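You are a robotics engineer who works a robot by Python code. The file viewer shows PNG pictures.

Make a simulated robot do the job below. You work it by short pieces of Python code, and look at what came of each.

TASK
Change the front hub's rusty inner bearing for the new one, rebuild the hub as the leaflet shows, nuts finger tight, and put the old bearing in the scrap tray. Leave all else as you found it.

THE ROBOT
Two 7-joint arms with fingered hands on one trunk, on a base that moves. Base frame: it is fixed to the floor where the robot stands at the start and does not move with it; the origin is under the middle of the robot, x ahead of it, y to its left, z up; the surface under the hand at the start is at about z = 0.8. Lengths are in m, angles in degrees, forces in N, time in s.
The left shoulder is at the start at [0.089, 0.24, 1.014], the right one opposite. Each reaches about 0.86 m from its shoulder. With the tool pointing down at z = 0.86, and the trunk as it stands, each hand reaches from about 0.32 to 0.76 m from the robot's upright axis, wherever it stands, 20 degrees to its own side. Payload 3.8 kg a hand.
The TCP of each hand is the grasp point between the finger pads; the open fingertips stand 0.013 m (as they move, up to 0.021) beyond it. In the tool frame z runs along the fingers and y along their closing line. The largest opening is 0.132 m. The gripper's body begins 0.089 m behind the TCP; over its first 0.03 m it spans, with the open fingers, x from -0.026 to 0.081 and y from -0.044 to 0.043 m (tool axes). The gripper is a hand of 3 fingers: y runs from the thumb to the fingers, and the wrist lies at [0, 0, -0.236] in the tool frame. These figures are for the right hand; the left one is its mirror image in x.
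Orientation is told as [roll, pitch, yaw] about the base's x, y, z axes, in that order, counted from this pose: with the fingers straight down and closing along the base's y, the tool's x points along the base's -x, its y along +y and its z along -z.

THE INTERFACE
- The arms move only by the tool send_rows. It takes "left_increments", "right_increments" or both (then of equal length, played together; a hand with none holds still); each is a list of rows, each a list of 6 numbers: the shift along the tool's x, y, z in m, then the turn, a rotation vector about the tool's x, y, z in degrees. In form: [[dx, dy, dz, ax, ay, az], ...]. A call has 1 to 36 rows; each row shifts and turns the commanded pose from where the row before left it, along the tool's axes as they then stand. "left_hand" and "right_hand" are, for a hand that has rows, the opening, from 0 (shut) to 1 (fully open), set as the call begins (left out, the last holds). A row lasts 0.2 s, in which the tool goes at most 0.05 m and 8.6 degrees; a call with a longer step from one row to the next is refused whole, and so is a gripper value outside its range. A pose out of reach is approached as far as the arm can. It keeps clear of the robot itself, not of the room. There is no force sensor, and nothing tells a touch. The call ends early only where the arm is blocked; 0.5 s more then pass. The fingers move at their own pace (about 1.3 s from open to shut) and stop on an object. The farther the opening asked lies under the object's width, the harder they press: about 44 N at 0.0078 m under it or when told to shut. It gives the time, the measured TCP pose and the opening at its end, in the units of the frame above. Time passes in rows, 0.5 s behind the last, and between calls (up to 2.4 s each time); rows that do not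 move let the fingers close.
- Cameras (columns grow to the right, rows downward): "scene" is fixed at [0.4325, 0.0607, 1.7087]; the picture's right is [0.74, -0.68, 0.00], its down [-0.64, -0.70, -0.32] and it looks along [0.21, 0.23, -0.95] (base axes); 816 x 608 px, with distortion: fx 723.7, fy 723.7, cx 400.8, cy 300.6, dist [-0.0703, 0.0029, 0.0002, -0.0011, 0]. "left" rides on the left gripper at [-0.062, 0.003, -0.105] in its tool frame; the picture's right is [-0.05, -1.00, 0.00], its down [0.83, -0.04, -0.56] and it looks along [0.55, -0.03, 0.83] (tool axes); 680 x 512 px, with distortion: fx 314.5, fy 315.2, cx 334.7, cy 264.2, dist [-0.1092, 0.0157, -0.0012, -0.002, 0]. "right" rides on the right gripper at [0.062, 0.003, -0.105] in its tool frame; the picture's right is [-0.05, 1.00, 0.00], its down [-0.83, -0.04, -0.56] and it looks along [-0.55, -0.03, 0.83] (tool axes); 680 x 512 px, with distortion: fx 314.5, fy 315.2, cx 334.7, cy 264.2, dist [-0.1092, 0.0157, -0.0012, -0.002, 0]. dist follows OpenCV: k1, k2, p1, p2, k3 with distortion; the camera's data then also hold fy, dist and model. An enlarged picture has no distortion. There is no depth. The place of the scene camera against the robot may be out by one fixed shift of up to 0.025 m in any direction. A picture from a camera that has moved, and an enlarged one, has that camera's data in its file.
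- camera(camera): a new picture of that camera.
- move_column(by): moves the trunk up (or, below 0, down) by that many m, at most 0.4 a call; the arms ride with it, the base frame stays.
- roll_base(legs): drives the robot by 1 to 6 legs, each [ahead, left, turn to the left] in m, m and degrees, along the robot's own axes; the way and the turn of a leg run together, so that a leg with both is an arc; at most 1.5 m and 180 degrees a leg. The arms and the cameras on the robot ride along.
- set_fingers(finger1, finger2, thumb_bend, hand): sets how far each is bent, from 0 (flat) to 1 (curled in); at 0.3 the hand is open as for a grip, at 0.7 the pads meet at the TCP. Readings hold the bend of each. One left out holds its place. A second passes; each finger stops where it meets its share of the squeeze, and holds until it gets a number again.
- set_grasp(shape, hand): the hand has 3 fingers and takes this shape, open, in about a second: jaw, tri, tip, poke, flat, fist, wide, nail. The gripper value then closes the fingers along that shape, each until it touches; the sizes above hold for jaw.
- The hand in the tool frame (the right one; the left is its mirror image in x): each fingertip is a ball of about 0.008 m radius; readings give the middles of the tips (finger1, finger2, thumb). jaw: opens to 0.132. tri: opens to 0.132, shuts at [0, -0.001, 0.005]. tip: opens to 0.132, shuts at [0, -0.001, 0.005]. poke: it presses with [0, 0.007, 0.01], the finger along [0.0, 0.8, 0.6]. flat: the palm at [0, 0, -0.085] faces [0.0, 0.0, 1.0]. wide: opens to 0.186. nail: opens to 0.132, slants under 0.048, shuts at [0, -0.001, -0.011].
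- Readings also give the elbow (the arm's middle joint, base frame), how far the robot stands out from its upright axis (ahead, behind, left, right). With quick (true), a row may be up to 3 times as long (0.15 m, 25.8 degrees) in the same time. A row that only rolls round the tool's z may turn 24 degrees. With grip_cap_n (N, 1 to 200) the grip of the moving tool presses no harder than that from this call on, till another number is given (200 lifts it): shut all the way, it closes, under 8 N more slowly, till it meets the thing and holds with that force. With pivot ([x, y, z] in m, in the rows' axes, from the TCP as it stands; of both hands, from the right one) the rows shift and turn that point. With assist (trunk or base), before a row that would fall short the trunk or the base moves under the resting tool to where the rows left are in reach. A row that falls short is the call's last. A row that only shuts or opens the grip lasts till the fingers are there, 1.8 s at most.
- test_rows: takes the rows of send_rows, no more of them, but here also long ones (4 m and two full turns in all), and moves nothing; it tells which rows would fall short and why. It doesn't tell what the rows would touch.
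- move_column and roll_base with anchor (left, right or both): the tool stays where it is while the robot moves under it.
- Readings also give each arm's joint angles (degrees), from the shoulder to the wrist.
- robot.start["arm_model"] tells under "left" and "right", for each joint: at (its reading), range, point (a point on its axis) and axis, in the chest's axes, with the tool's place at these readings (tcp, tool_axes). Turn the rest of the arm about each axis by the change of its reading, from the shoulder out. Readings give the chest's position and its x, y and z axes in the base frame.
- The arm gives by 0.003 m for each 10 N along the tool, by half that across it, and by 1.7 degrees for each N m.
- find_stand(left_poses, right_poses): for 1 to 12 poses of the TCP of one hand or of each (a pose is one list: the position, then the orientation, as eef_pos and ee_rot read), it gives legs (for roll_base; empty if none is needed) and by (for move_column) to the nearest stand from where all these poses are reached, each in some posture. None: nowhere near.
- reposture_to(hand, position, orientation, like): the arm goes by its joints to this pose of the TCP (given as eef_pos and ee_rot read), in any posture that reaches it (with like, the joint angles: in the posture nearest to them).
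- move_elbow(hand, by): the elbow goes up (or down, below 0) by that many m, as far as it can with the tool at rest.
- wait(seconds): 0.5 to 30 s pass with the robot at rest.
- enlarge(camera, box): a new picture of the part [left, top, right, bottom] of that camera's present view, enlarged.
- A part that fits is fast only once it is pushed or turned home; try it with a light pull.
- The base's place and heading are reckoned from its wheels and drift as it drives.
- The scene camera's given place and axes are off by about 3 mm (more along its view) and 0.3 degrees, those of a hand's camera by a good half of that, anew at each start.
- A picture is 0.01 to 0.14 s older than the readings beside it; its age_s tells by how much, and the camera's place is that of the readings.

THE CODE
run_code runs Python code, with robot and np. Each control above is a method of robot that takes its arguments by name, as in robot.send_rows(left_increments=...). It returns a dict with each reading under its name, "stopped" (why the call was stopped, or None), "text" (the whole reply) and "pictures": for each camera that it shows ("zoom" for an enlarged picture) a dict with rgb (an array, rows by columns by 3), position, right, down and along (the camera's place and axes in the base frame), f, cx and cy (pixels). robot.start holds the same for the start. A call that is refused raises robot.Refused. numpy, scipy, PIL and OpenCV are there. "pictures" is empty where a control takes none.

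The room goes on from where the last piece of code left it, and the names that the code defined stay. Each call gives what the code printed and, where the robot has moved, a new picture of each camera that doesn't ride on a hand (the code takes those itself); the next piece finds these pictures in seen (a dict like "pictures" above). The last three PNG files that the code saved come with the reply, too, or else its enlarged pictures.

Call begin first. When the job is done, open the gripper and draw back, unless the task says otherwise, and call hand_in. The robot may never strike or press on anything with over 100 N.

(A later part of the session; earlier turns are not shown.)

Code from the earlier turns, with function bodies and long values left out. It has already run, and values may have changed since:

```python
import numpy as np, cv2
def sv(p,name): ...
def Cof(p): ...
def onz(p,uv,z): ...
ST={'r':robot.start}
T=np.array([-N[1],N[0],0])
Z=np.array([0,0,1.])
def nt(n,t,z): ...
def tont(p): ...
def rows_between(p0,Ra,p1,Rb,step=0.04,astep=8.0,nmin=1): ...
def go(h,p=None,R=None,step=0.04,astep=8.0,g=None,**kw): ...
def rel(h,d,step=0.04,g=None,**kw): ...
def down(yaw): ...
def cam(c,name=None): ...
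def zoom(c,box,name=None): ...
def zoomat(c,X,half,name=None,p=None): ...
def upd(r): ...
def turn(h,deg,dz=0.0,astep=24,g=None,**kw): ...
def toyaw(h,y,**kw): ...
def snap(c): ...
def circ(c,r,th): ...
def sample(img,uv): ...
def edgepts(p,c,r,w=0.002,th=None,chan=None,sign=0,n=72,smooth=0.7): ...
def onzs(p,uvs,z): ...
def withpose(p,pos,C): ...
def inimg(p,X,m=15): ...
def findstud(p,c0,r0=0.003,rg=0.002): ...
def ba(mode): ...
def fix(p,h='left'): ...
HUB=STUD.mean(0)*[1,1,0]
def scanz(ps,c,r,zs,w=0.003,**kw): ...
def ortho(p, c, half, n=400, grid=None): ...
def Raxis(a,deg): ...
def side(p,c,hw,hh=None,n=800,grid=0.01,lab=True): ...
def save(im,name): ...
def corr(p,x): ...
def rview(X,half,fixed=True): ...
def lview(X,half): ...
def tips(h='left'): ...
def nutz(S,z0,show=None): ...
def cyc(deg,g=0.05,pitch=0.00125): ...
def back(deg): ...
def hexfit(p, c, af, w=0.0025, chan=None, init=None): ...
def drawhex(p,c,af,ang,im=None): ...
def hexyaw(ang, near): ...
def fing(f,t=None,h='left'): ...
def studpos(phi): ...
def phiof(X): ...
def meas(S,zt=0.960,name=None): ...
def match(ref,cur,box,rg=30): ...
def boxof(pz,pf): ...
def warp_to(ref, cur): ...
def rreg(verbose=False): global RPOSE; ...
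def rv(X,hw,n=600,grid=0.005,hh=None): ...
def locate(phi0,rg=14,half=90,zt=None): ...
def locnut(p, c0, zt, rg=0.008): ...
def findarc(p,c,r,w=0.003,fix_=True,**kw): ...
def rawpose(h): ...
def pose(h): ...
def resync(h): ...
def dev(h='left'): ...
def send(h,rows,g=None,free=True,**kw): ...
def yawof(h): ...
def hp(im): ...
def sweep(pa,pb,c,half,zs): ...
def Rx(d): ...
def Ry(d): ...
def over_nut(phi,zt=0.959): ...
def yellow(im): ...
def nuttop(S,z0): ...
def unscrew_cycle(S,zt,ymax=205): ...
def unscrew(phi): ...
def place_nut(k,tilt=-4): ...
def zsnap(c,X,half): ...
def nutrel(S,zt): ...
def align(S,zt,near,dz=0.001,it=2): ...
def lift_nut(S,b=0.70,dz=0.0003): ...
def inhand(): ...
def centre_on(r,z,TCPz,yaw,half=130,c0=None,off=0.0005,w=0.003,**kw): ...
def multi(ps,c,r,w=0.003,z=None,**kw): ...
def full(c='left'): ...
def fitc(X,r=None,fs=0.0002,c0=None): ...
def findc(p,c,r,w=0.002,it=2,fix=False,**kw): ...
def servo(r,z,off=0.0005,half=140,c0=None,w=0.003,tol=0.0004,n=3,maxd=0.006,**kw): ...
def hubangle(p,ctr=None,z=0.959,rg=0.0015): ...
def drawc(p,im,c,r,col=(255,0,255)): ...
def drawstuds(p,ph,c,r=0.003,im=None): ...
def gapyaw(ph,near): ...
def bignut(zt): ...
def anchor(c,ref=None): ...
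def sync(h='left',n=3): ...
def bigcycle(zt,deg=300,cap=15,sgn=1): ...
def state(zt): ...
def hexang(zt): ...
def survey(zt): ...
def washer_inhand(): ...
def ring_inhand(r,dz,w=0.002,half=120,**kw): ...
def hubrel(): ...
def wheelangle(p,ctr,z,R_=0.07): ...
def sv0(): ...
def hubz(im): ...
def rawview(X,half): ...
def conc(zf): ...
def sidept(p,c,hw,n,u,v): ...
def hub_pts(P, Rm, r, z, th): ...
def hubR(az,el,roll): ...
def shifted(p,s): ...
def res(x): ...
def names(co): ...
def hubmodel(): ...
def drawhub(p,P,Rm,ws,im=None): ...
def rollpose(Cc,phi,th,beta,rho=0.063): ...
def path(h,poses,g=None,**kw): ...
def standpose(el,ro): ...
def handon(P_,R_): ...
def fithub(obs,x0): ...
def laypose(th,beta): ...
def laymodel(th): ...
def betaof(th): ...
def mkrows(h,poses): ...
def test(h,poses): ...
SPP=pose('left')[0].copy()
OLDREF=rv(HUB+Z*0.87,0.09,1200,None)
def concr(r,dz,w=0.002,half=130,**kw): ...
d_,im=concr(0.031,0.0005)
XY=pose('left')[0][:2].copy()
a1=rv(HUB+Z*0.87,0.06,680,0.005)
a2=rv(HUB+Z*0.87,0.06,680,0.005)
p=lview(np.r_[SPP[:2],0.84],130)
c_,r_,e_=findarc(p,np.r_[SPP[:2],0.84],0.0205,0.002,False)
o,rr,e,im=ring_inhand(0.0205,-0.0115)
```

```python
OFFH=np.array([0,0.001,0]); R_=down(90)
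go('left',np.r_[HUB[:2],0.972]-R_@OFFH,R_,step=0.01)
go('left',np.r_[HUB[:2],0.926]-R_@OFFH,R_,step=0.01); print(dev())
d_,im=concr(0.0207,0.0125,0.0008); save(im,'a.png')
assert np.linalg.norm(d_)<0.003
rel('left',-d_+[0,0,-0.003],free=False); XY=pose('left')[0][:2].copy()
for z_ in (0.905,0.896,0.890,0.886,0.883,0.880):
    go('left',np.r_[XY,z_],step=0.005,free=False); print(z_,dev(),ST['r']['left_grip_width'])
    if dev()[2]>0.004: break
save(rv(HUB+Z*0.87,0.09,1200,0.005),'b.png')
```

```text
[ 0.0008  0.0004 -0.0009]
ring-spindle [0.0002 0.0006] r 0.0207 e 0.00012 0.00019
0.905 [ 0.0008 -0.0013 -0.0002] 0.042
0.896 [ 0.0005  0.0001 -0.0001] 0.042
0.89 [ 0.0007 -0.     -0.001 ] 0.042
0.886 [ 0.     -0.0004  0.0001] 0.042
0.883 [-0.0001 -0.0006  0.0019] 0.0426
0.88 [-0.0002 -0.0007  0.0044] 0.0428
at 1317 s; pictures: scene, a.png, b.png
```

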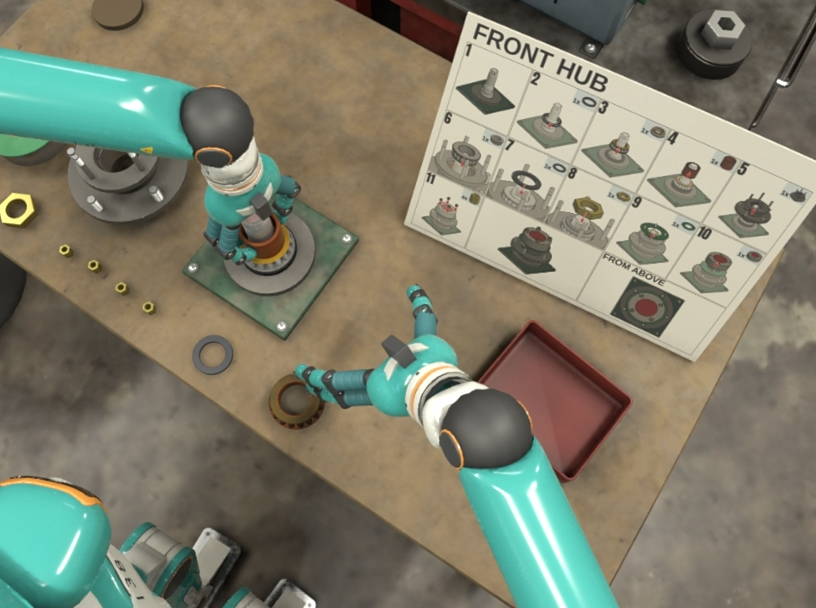

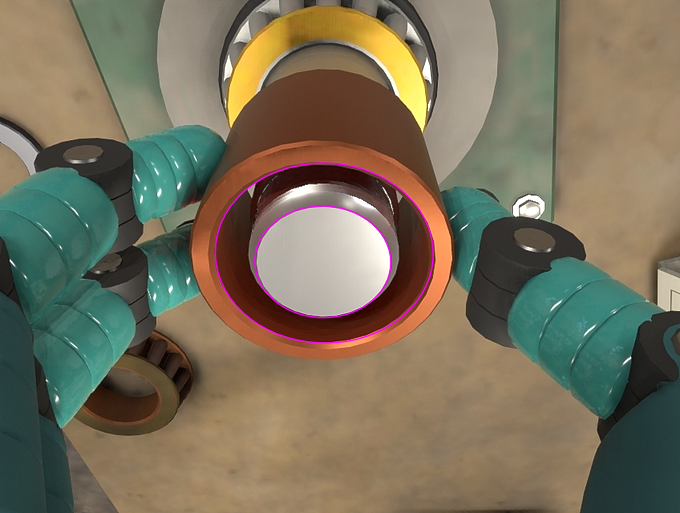

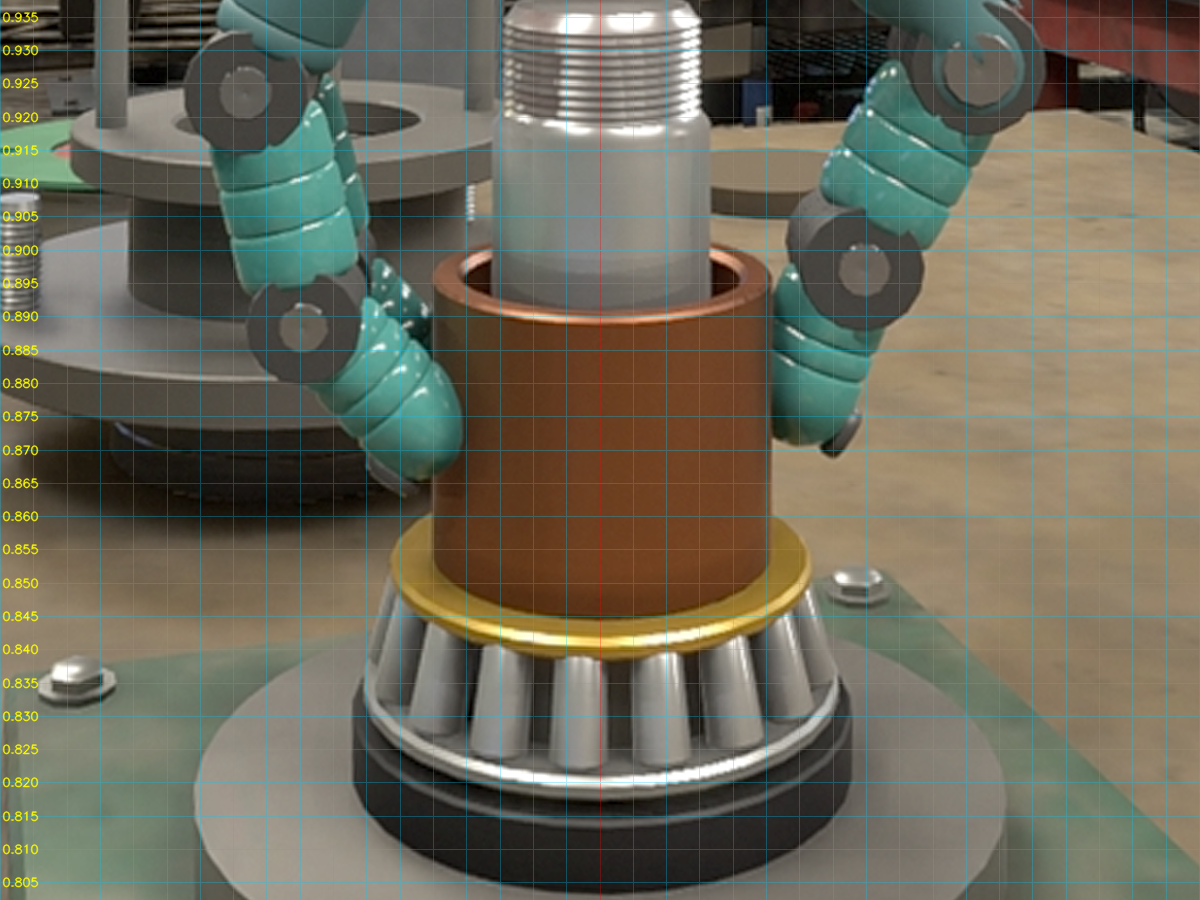

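```python
go('left',np.r_[XY,0.8845],step=0.003,free=False)
send('left',[[0]*6],g=0.58,free=False)
go('left',np.r_[XY,0.92],step=0.012); go('left',np.r_[XY,0.99],step=0.03)
HT=nt(0.645,0.527,0.879)
go('left',np.r_[HT[:2],0.975],down(90),step=0.03,g=1.0); sync('left')
p=lview(HT,170)
c_,r_,e_=findarc(p,HT,0.0557,0.006,False); print(c_,r_,e_,tont(c_))
save(drawc(p,p['rgb'].copy(),c_,r_),'a.png')
```

```text
[0.4894 0.6767 0.879 ] 0.055145666323183476 0.00013937522295613333 [0.646  0.5293 0.879 ]
at 1325 s; pictures: scene, a.png
```

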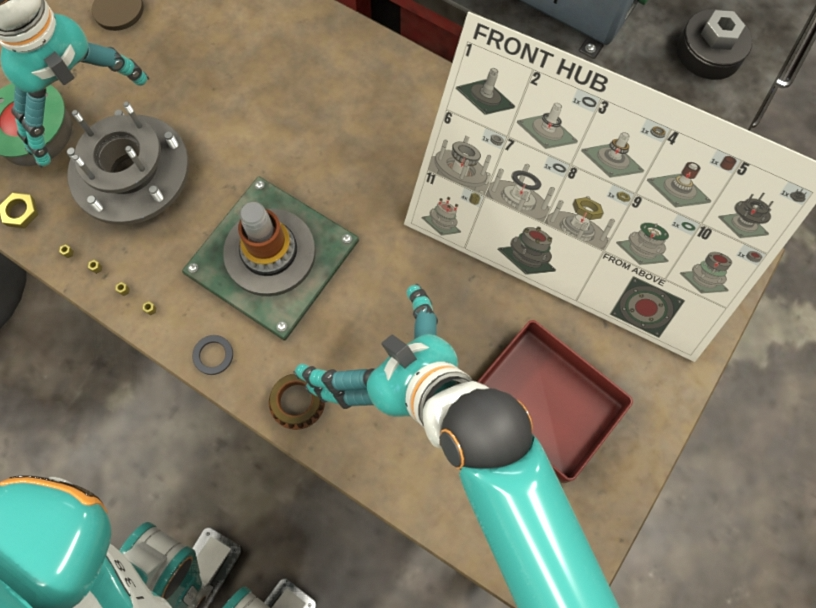

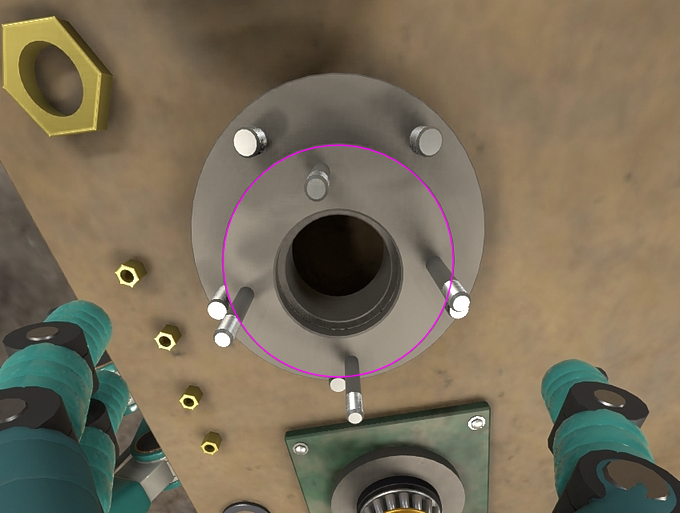

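```python
HT=c_.copy()
def angs(pts,z): 
    out=[]
    for uv in pts:
        X=onz(p,uv,z)-HT; out.append((round(float(np.degrees(np.arctan2(X[1],X[0]))%360),1),round(float(np.hypot(*X[:2])),4)))
    return out
print(angs([(316,187),(462,301),(356,417),(222,339)],0.931))
W_=angs([(247,142),(427,140),(459,311),(337,384),(217,310)],0.864); print(W_)
la=np.mean([a%90 for a,_ in angs([(316,187),(462,301),(356,417),(222,339)],0.931)]); wa=np.degrees(np.angle(np.mean([np.exp(1j*np.radians(a*5)) for a,_ in W_])))/5%72; print(la,wa)
for ph in np.arange(0,360,1.0):
    df=abs((ph-wa+36)%72-36); dt=abs((ph+180-wa+36)%72-36); dl=abs((ph-la+45)%90-45)
    if 22.5<=df<23.5 : print('fingers at',ph,'yaw',ph-90,'wheel gap f/t',round(df,1),round(dt,1),'long',round(dl,1))
```

```text
[(101.8, 0.0461), (12.8, 0.0466), (283.2, 0.0459), (192.4, 0.0458)]
[(128.7, 0.0684), (58.2, 0.0686), (344.2, 0.07), (272.7, 0.0693), (201.5, 0.0693)]
12.549999999999997 57.059787175333874
fingers at 8.0 yaw -82.0 wheel gap f/t 22.9 13.1 long 4.5
fingers at 34.0 yaw -56.0 wheel gap f/t 23.1 12.9 long 21.5
fingers at 80.0 yaw -10.0 wheel gap f/t 22.9 13.1 long 22.5
fingers at 106.0 yaw 16.0 wheel gap f/t 23.1 12.9 long 3.4
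fingers at 152.0 yaw 62.0 wheel gap f/t 22.9 13.1 long 40.6
fingers at 178.0 yaw 88.0 wheel gap f/t 23.1 12.9 long 14.6
fingers at 224.0 yaw 134.0 wheel gap f/t 22.9 13.1 long 31.4
fingers at 250.0 yaw 160.0 wheel gap f/t 23.1 12.9 long 32.6
fingers at 296.0 yaw 206.0 wheel gap f/t 22.9 13.1 long 13.4
fingers at 322.0 yaw 232.0 wheel gap f/t 23.1 12.9 long 39.4
at 1325 s; pictures: none, as the robot has not moved
```

```python
ST['bad']=False
YH=62; R_=down(YH); sh=np.array([np.cos(np.radians(242)),np.sin(np.radians(242)),0])*0.0025
go('left',np.r_[HT[:2],0.95]+sh,R_,step=0.02); go('left',np.r_[HT[:2],0.90]+sh,R_,step=0.015)
p=lview(HT,190); c_,r_,e_=findarc(p,HT,0.0552,0.002,False); print(c_,r_,e_); HT[:2]=c_[:2]
go('left',np.r_[HT[:2],0.88]+sh,R_,step=0.01); 
p=lview(HT,200); sv(p,'a.png')
for z_ in (0.872,0.866,0.860):
    go('left',np.r_[HT[:2],z_]+sh,R_,step=0.003,free=False); print(z_,dev())
    if dev()[2]>0.003: break
p=lview(HT,200); sv(p,'b.png')
save(rv(HT,0.12,1100,None),'c.png')
```

```text
[0.4893 0.6762 0.879 ] 0.05509975540438338 0.00011388830150455692
0.872 [0.0014 0.0018 0.0003]
0.866 [ 0.0005  0.0011 -0.0002]
0.86 [-0.0001 -0.0009 -0.0007]
at 1331 s; pictures: scene, a.png, b.png, c.png
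```

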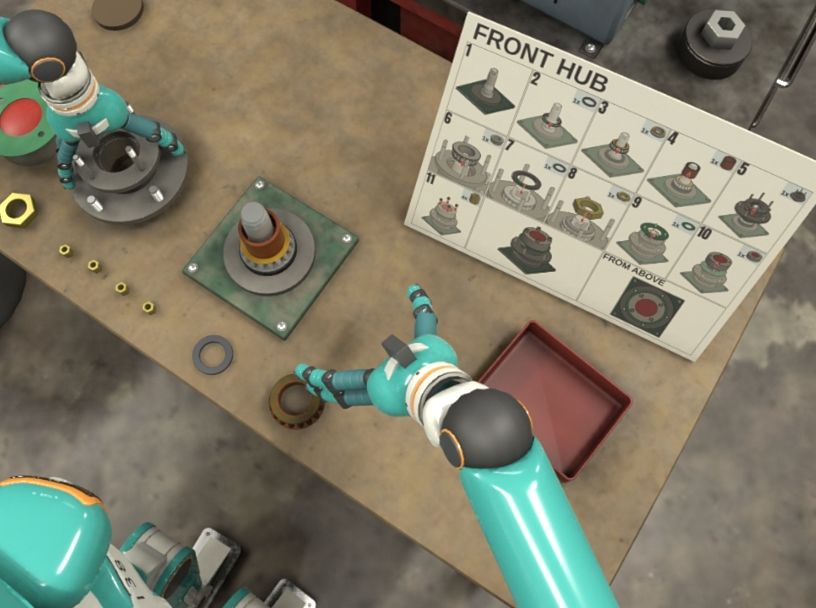

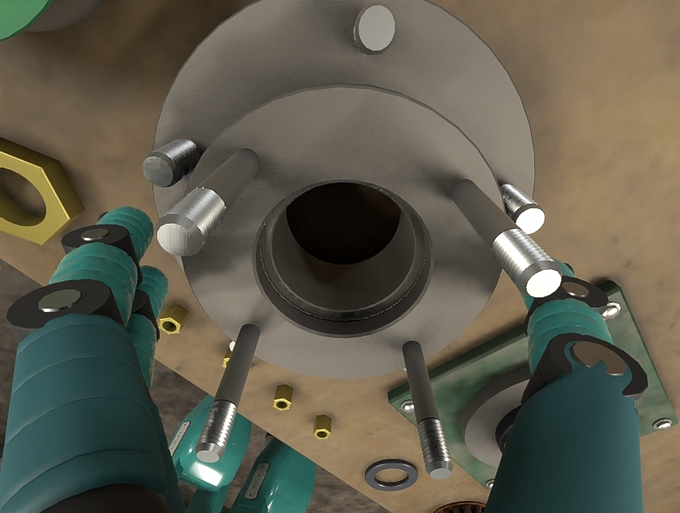

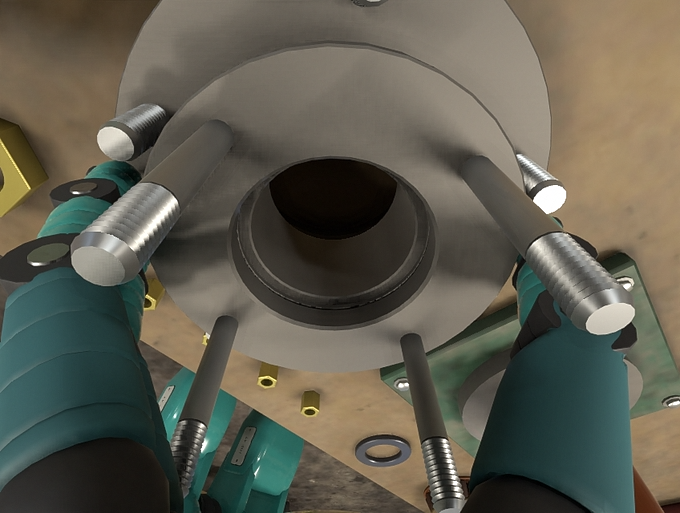

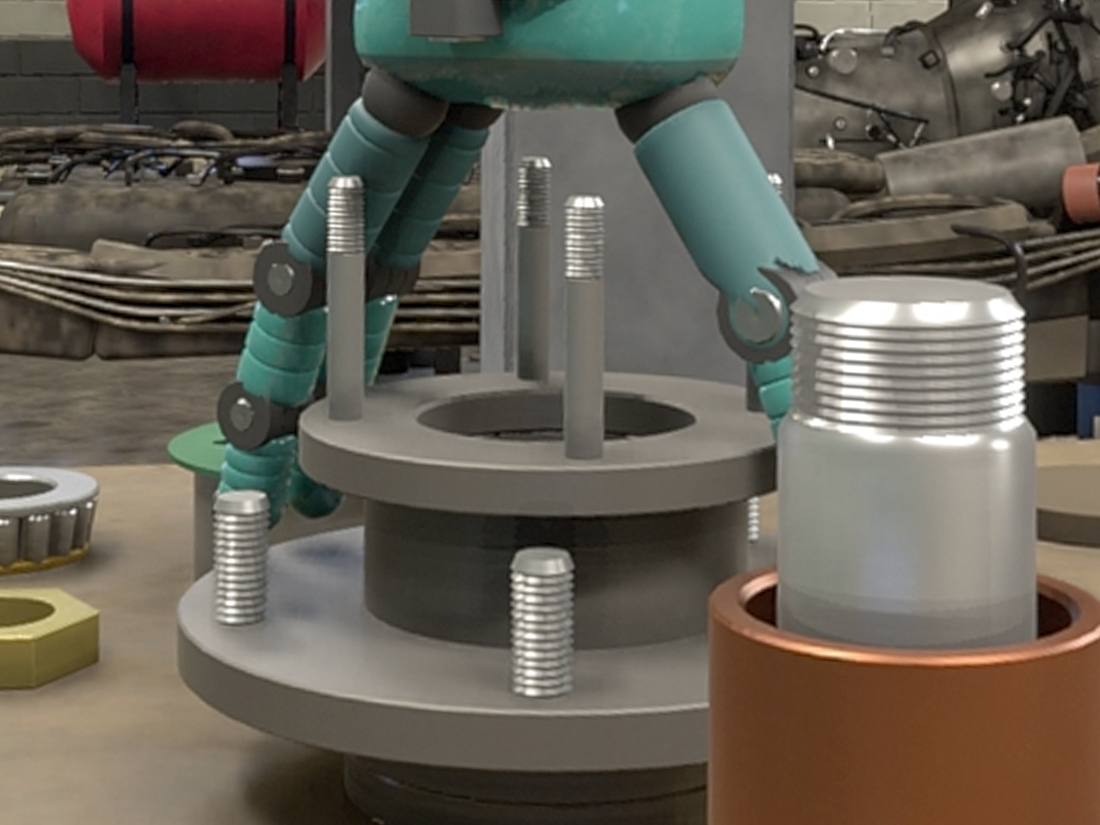

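```python
go('left',np.r_[HT[:2],0.858]+sh,R_,free=False)
send('left',[[0]*6],g=0.88,grip_cap_n=10,free=False); tips()
go('left',np.r_[HT[:2],0.858]+sh*0.3,R_,free=False); print(dev())
send('left',[[0]*6],g=0.0,grip_cap_n=200,free=False); send('left',[[0]*6]*3,free=False); tips(); print(dev())
p=rawview(HT,200); sv(p,'b.png')
HG0=rv(HT,0.12,1100,None); save(HG0,'c.png')
z=robot.enlarge(camera='scene',box=[40,90,210,230])['pictures']['zoom']; sv(z,'a.png')
```

```text
w 0.114 [0.34, 0.35, 0.36] [[-0.0119, 0.0671, 0.0046], [0.0119, 0.0659, 0.0041], [0.0007, -0.0686, 0.0028]]
[ 0.0007 -0.0009  0.0001]
w 0.0852 [0.45, 0.46, 0.42] [[-0.0115, 0.0499, 0.0037], [0.0118, 0.0481, 0.0047], [0.0, -0.0583, 0.0029]]
[ 0.0018 -0.0006 -0.002 ]
at 1336 s; pictures: scene, b.png, c.png, a.png
```

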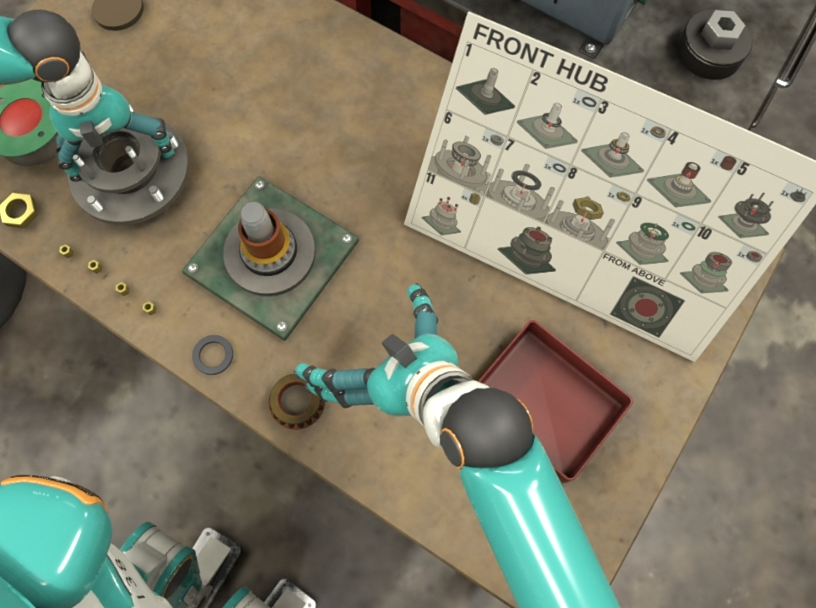

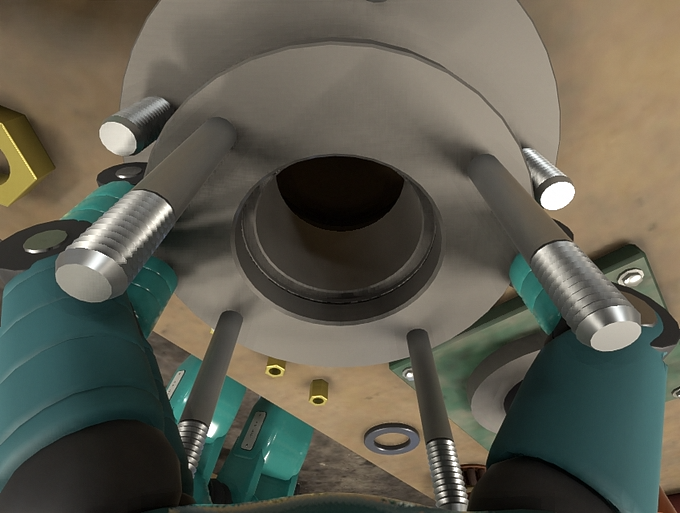

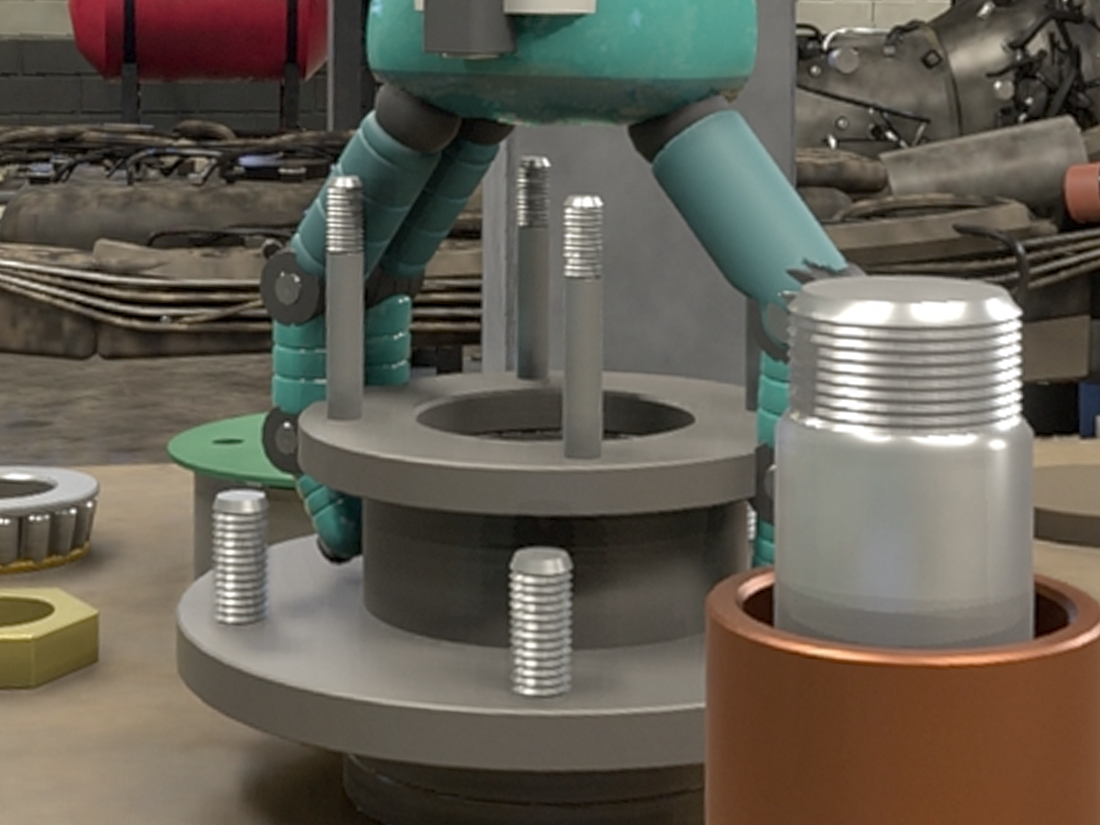

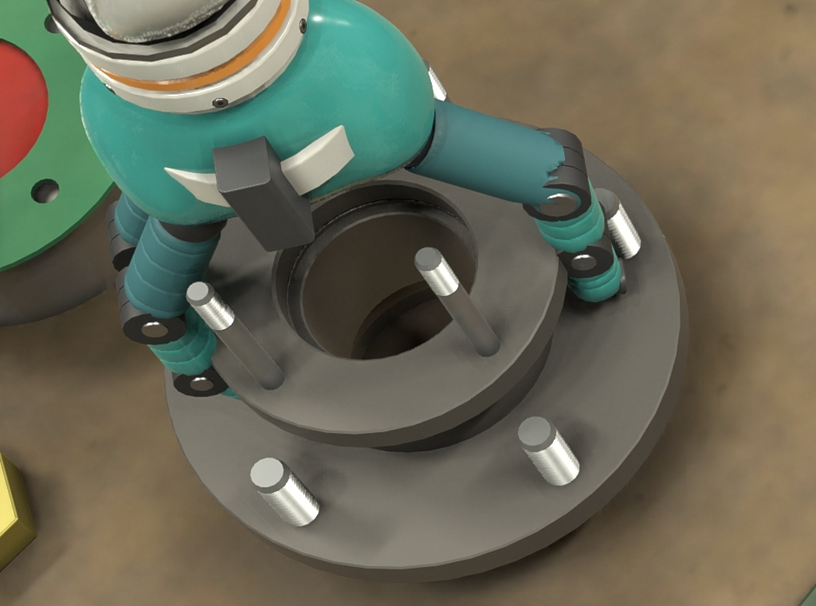

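```python
def hubinhand(x0=None,show=None):
    # pose of hub in tool frame from the four long stud tips + top flange/bore circles
    tp,R=rawpose('left'); p=rawview(tp+Z*0.025,215); return p
def studtips(p,uvs):
    out=[]; g=p['rgb'].astype(float).min(2)
    return out
REFI=hubinhand(); 
def drift():
    p=hubinhand(); q=dict(p)
    # express both pictures in the hand frame by warping rays
    a=dict(REFI); 
    Cb=Cof(p); Ca=Cof(REFI); Rrel=p['R']@REFI['R'].T
    b=withpose(p,np.array(REFI['position']),Rrel.T@Cb); im=warp_to(REFI,b)
    return [tuple(np.round(match(REFI['rgb'],im,bx,40)[0],1)) for bx in BOXES],im
sv(REFI,'a.png')
for k in range(4):
    rel('left',[0,0,0.003],free=False); print(k,dev(),ST['r']['left_grip_width'],ST['r']['time_s'])
ims=[rv(HT,0.12,700,None)]; i2=[hubinhand()['rgb']]
for k in range(3):
    upd(robot.wait(seconds=3)); print(dev(),ST['r']['left_grip_width'],ST['r']['time_s']); ims.append(rv(HT,0.12,700,None)); i2.append(hubinhand()['rgb'])
rel('left',[0,0,-0.011],step=0.004,free=False); print(dev())
save(np.vstack([np.hstack(ims[:2]),np.hstack(ims[2:])]),'b.png'); save(np.vstack([np.hstack([REFI['rgb'],i2[0]]),np.hstack([i2[1],i2[3]])]),'c.png')
```

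```text
0 [ 0.0017 -0.0006 -0.0049] 0.0852 1336.6
1 [ 0.0017 -0.0012 -0.0084] 0.0852 1337.3
2 [-0.0019  0.0004 -0.0093] 0.0854 1337.7
3 [-0.0008  0.0014 -0.0124] 0.086 1338.4
[-0.0008  0.0022 -0.0117] 0.086 1341.4
[-0.0008  0.0021 -0.0117] 0.086 1344.4
[-0.0008  0.0021 -0.0117] 0.086 1347.4
[-0.0004  0.003  -0.0016]
at 1348 s; pictures: scene, a.png, b.png, c.png
```

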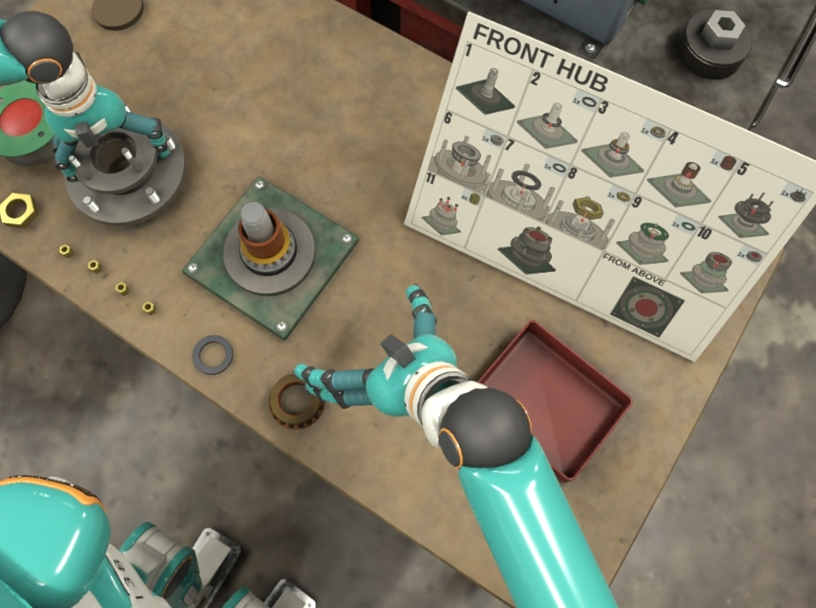

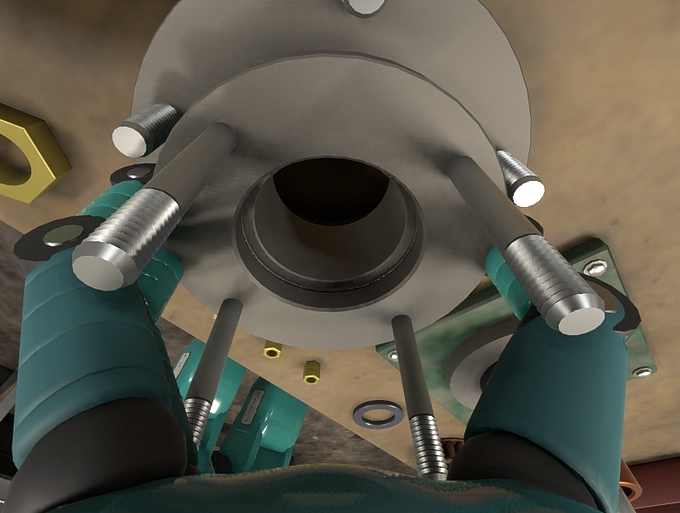

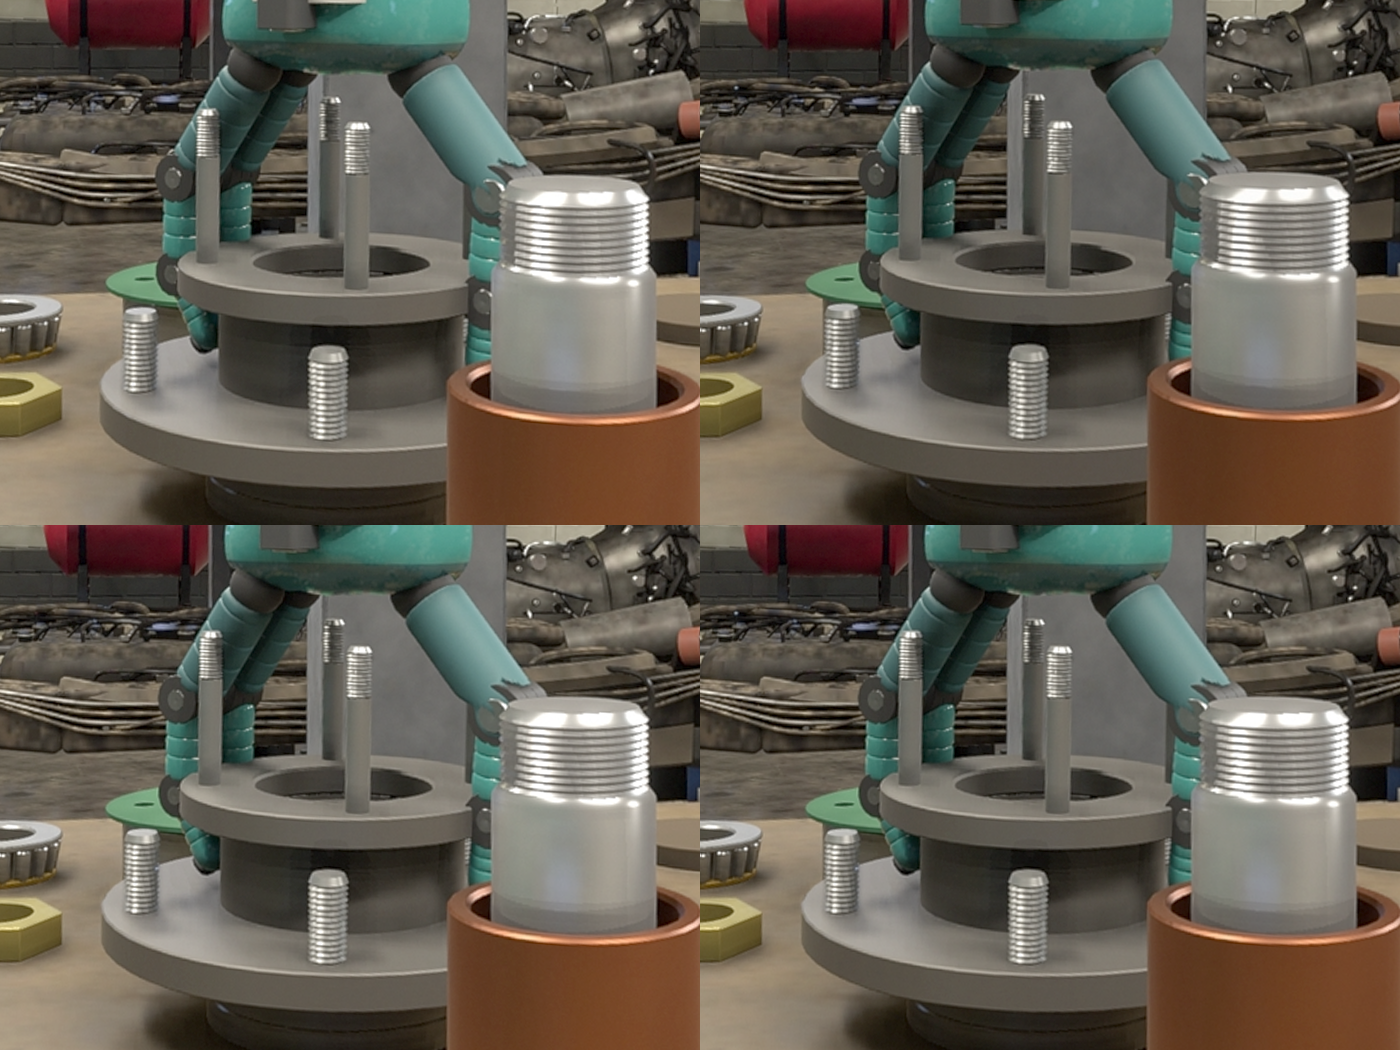

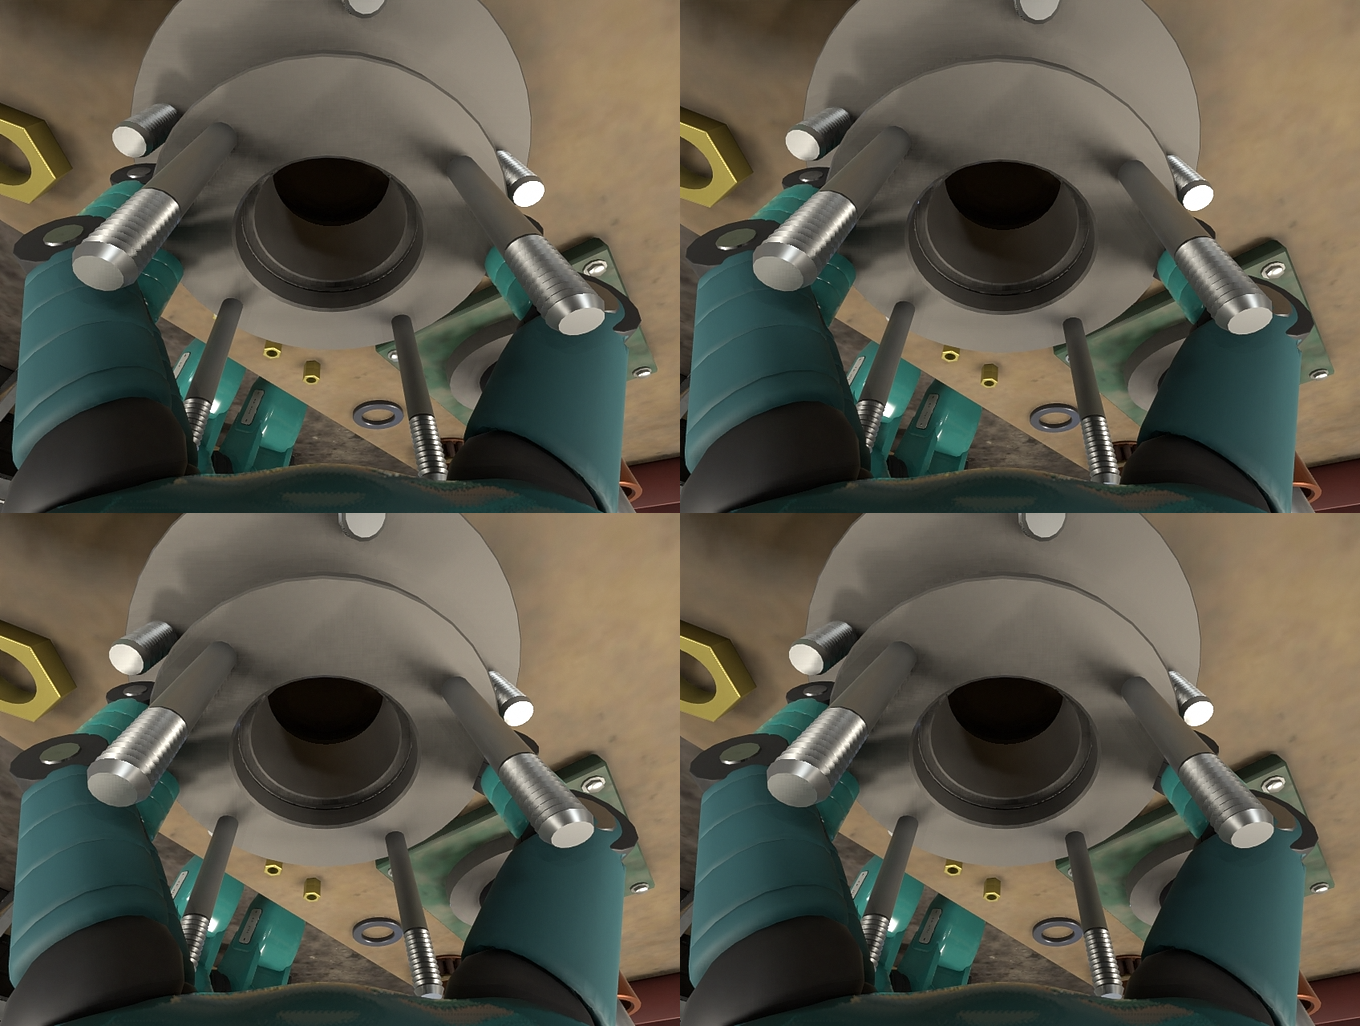

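```python
def inh():
    p=cam('left'); return p['rgb']
I0=inh()
rel('left',[0,0,0.021],step=0.004,free=False); print(dev(),ST['r']['time_s']); I1=inh()
upd(robot.wait(seconds=2.5)); print(dev(),ST['r']['left_grip_width'])
rel('left',-T*0.02,step=0.01,free=False); rel('left',T*0.02,step=0.01,free=False); print(dev(),ST['r']['left_grip_width']); I2=inh()
upd(robot.wait(seconds=3)); print(dev(),ST['r']['left_grip_width']); tips(); I3=inh()
bx=[(100,235,175,300),(490,275,560,340),(250,150,400,300)]
for I in (I1,I2,I3): print([(np.round(match(I0,I,b,25)[0],1).tolist()) for b in bx])
save(np.vstack([np.hstack([I0,I1]),np.hstack([I2,I3])]),'c.png'); save(rv(HT,0.12,1000,0.01),'b.png')
```

```text
[ 0.0008  0.0029 -0.0008] 1350.0
[-0.0002  0.0023 -0.0051] 0.0848
[ 0.0015  0.0001 -0.0004] 0.0847
[ 0.0006  0.001  -0.0007] 0.0848
w 0.0848 [0.45, 0.45, 0.43] [[-0.0115, 0.0499, 0.0037], [0.0115, 0.0489, 0.0043], [0.0, -0.0566, 0.0026]]
[[14.9, -3.1], [1.6, -3.6], [0.6, -0.7]]
[[14.7, 4.7], [1.0, 0.4], [1.3, -0.0]]
[[15.3, 2.2], [1.2, -1.2], [1.2, -0.1]]
at 1358 s; pictures: scene, c.png, b.png
```

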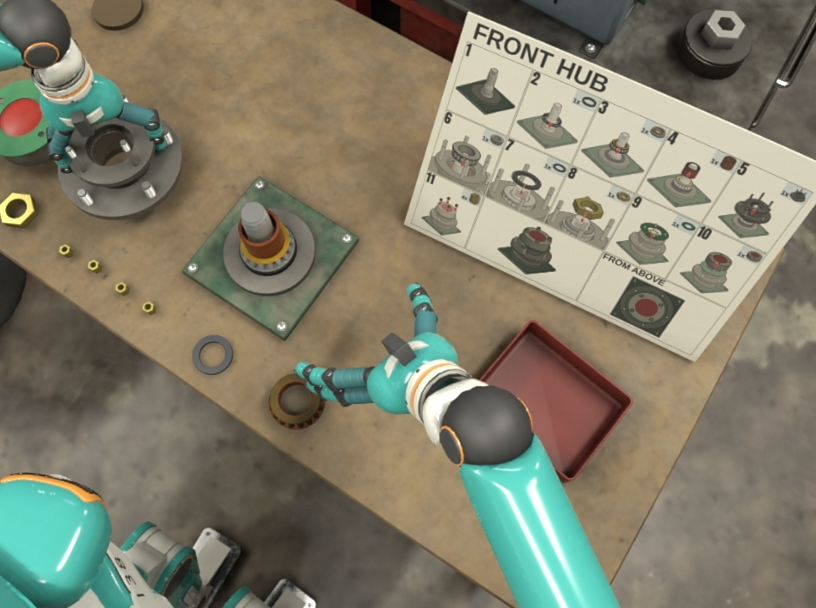

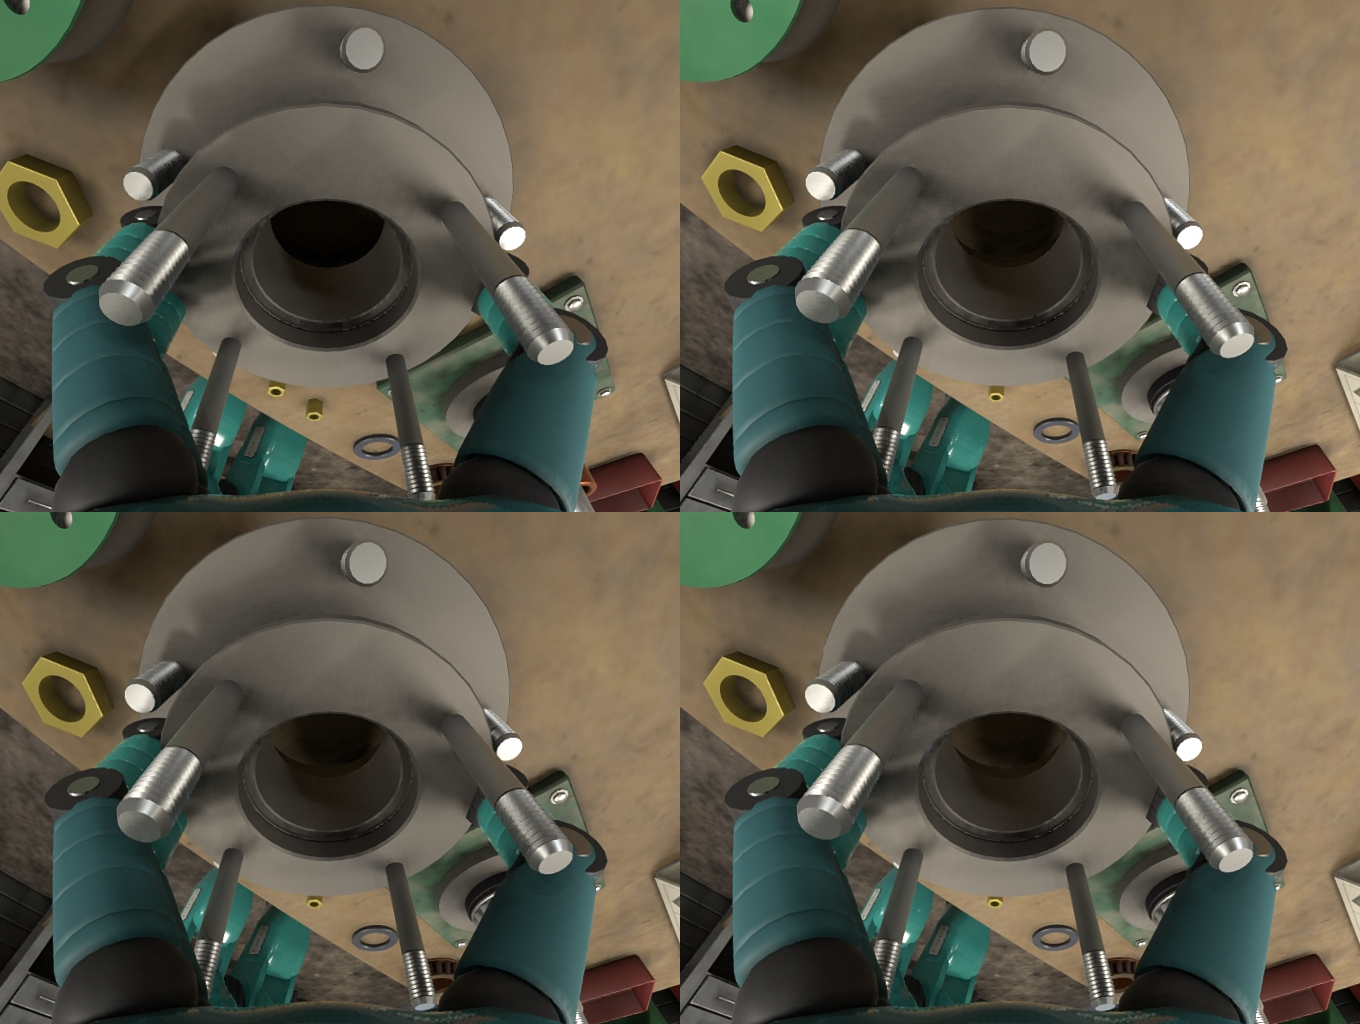

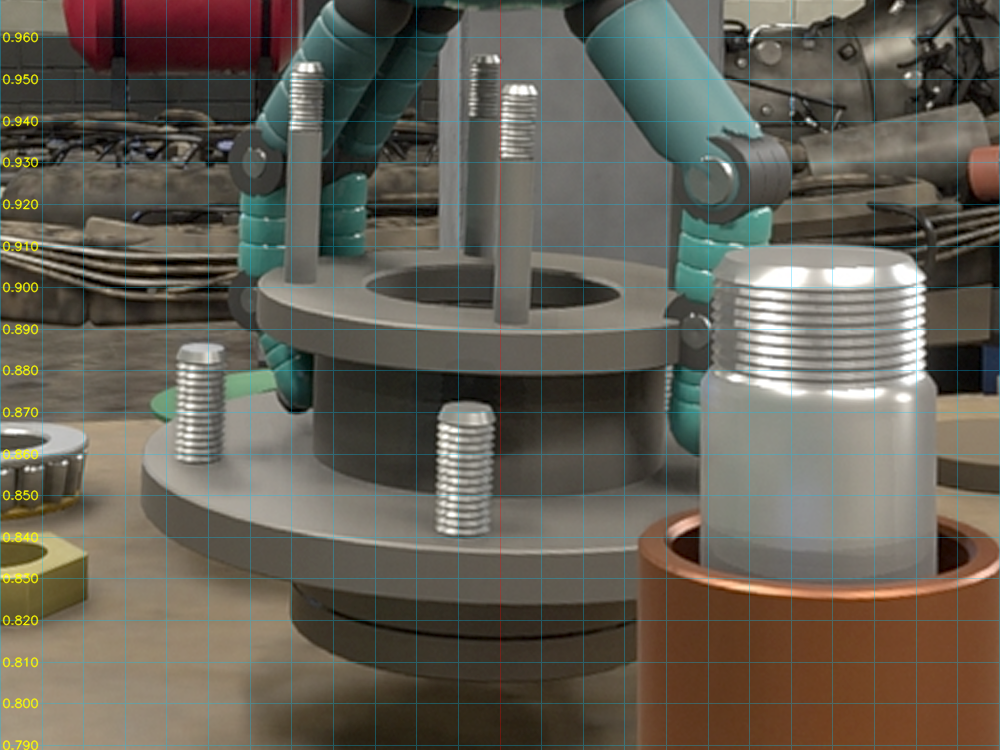

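```python
go('left',np.r_[pose('left')[0][:2],0.8575],step=0.003,free=False); print(dev())
send('left',[[0]*6],g=0.9,grip_cap_n=20,free=False); send('left',[[0]*6]*2,free=False); print(dev()); tips()
p=rawview(HT,215); c_,r_,e_=findarc(p,HT,0.0552,0.005,False); print(c_,r_,e_,HT); save(drawc(p,p['rgb'].copy(),c_,r_),'a.png')
save(rv(HT,0.12,1000,0.01),'b.png')
print(Rx(5)[:,2], (down(62)@Rx(5))[:,1],(down(62)@Rx(5))[:,2])
```

```text
[ 0.0007 -0.0002  0.0033]
[0.0007 0.0005 0.0002]
w 0.1198 [0.34, 0.34, 0.34] [[-0.0126, 0.0679, 0.004], [0.0122, 0.068, 0.0044], [-0.0005, -0.0691, 0.0049]]
[0.4883 0.6766 0.879 ] 0.05482970691279804 0.00017154556737303261 [0.4893 0.6762 0.879 ]
[ 0.     -0.0872  0.9962] [-0.8796  0.4677 -0.0872] [ 0.077  -0.0409 -0.9962]
at 1363 s; pictures: scene, a.png, b.png
```

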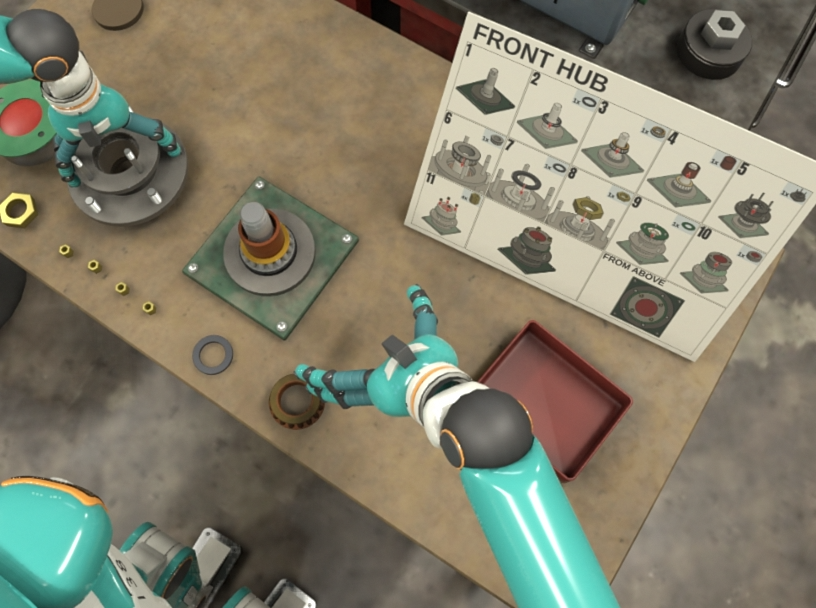

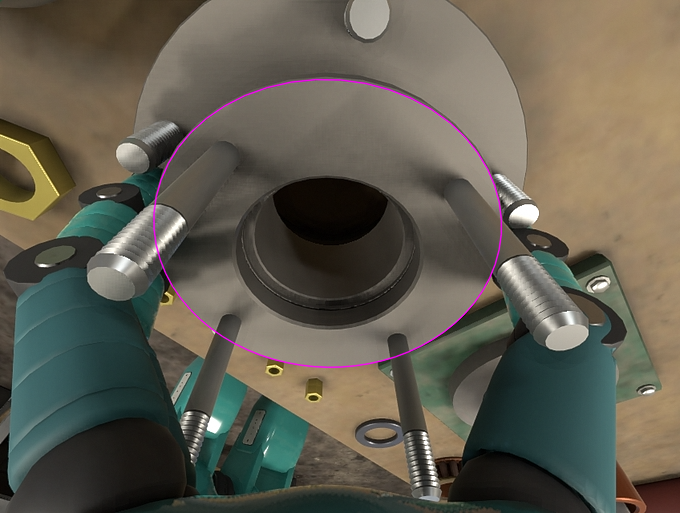

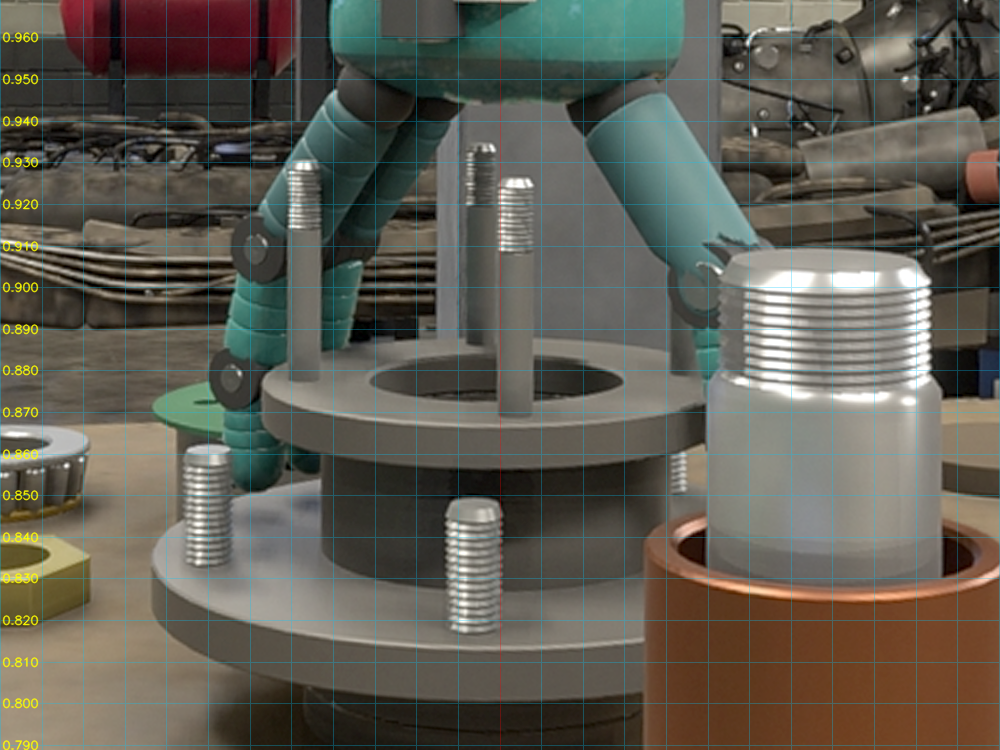

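```python
HT[:2]=c_[:2]
RH=down(62)@Rx(-5)
PH=np.r_[HT[:2],0.8755]+RH[:,2]*0.016+sh*0.3
go('left',PH,RH,astep=2,step=0.002,free=False); print(dev())
send('left',[[0]*6],g=0.0,grip_cap_n=200,free=False); send('left',[[0]*6]*3,free=False); tips(); print(dev())
I0=inh(); s0=rv(HT,0.12,700,0.01)
rel('left',[0,0,0.022],step=0.002,free=False); print(dev(),ST['r']['time_s']); I1=inh()
upd(robot.wait(seconds=2.0)); print(dev(),ST['r']['left_grip_width'])
rel('left',-T*0.02,step=0.01,free=False); rel('left',T*0.02,step=0.01,free=False); print(dev(),ST['r']['left_grip_width']); I2=inh()
upd(robot.wait(seconds=2)); print(dev(),ST['r']['left_grip_width']); tips(); I3=inh()
save(np.vstack([np.hstack([I0,I1]),np.hstack([I2,I3])]),'c.png'); save(np.hstack([s0,rv(HT,0.12,700,0.01)]),'b.png')
```

```text
[ 0.001  -0.0002  0.0021]
w 0.0942 [0.42, 0.42, 0.42] [[-0.0114, 0.0551, 0.0048], [0.0124, 0.0552, 0.0047], [-0.0004, -0.0558, 0.0026]]
[ 0.0024 -0.0005 -0.0003]
[ 0.0014  0.0003 -0.0009] 1370.3
[ 0.001   0.0008 -0.0015] 0.0942
[ 0.0001 -0.0002 -0.0014] 0.0942
[ 0.0001 -0.0002 -0.0016] 0.0942
w 0.0942 [0.42, 0.41, 0.42] [[-0.0114, 0.0551, 0.0048], [0.0124, 0.0552, 0.0047], [0.0005, -0.0549, 0.003]]
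at 1377 s; pictures: scene, c.png, b.png
```

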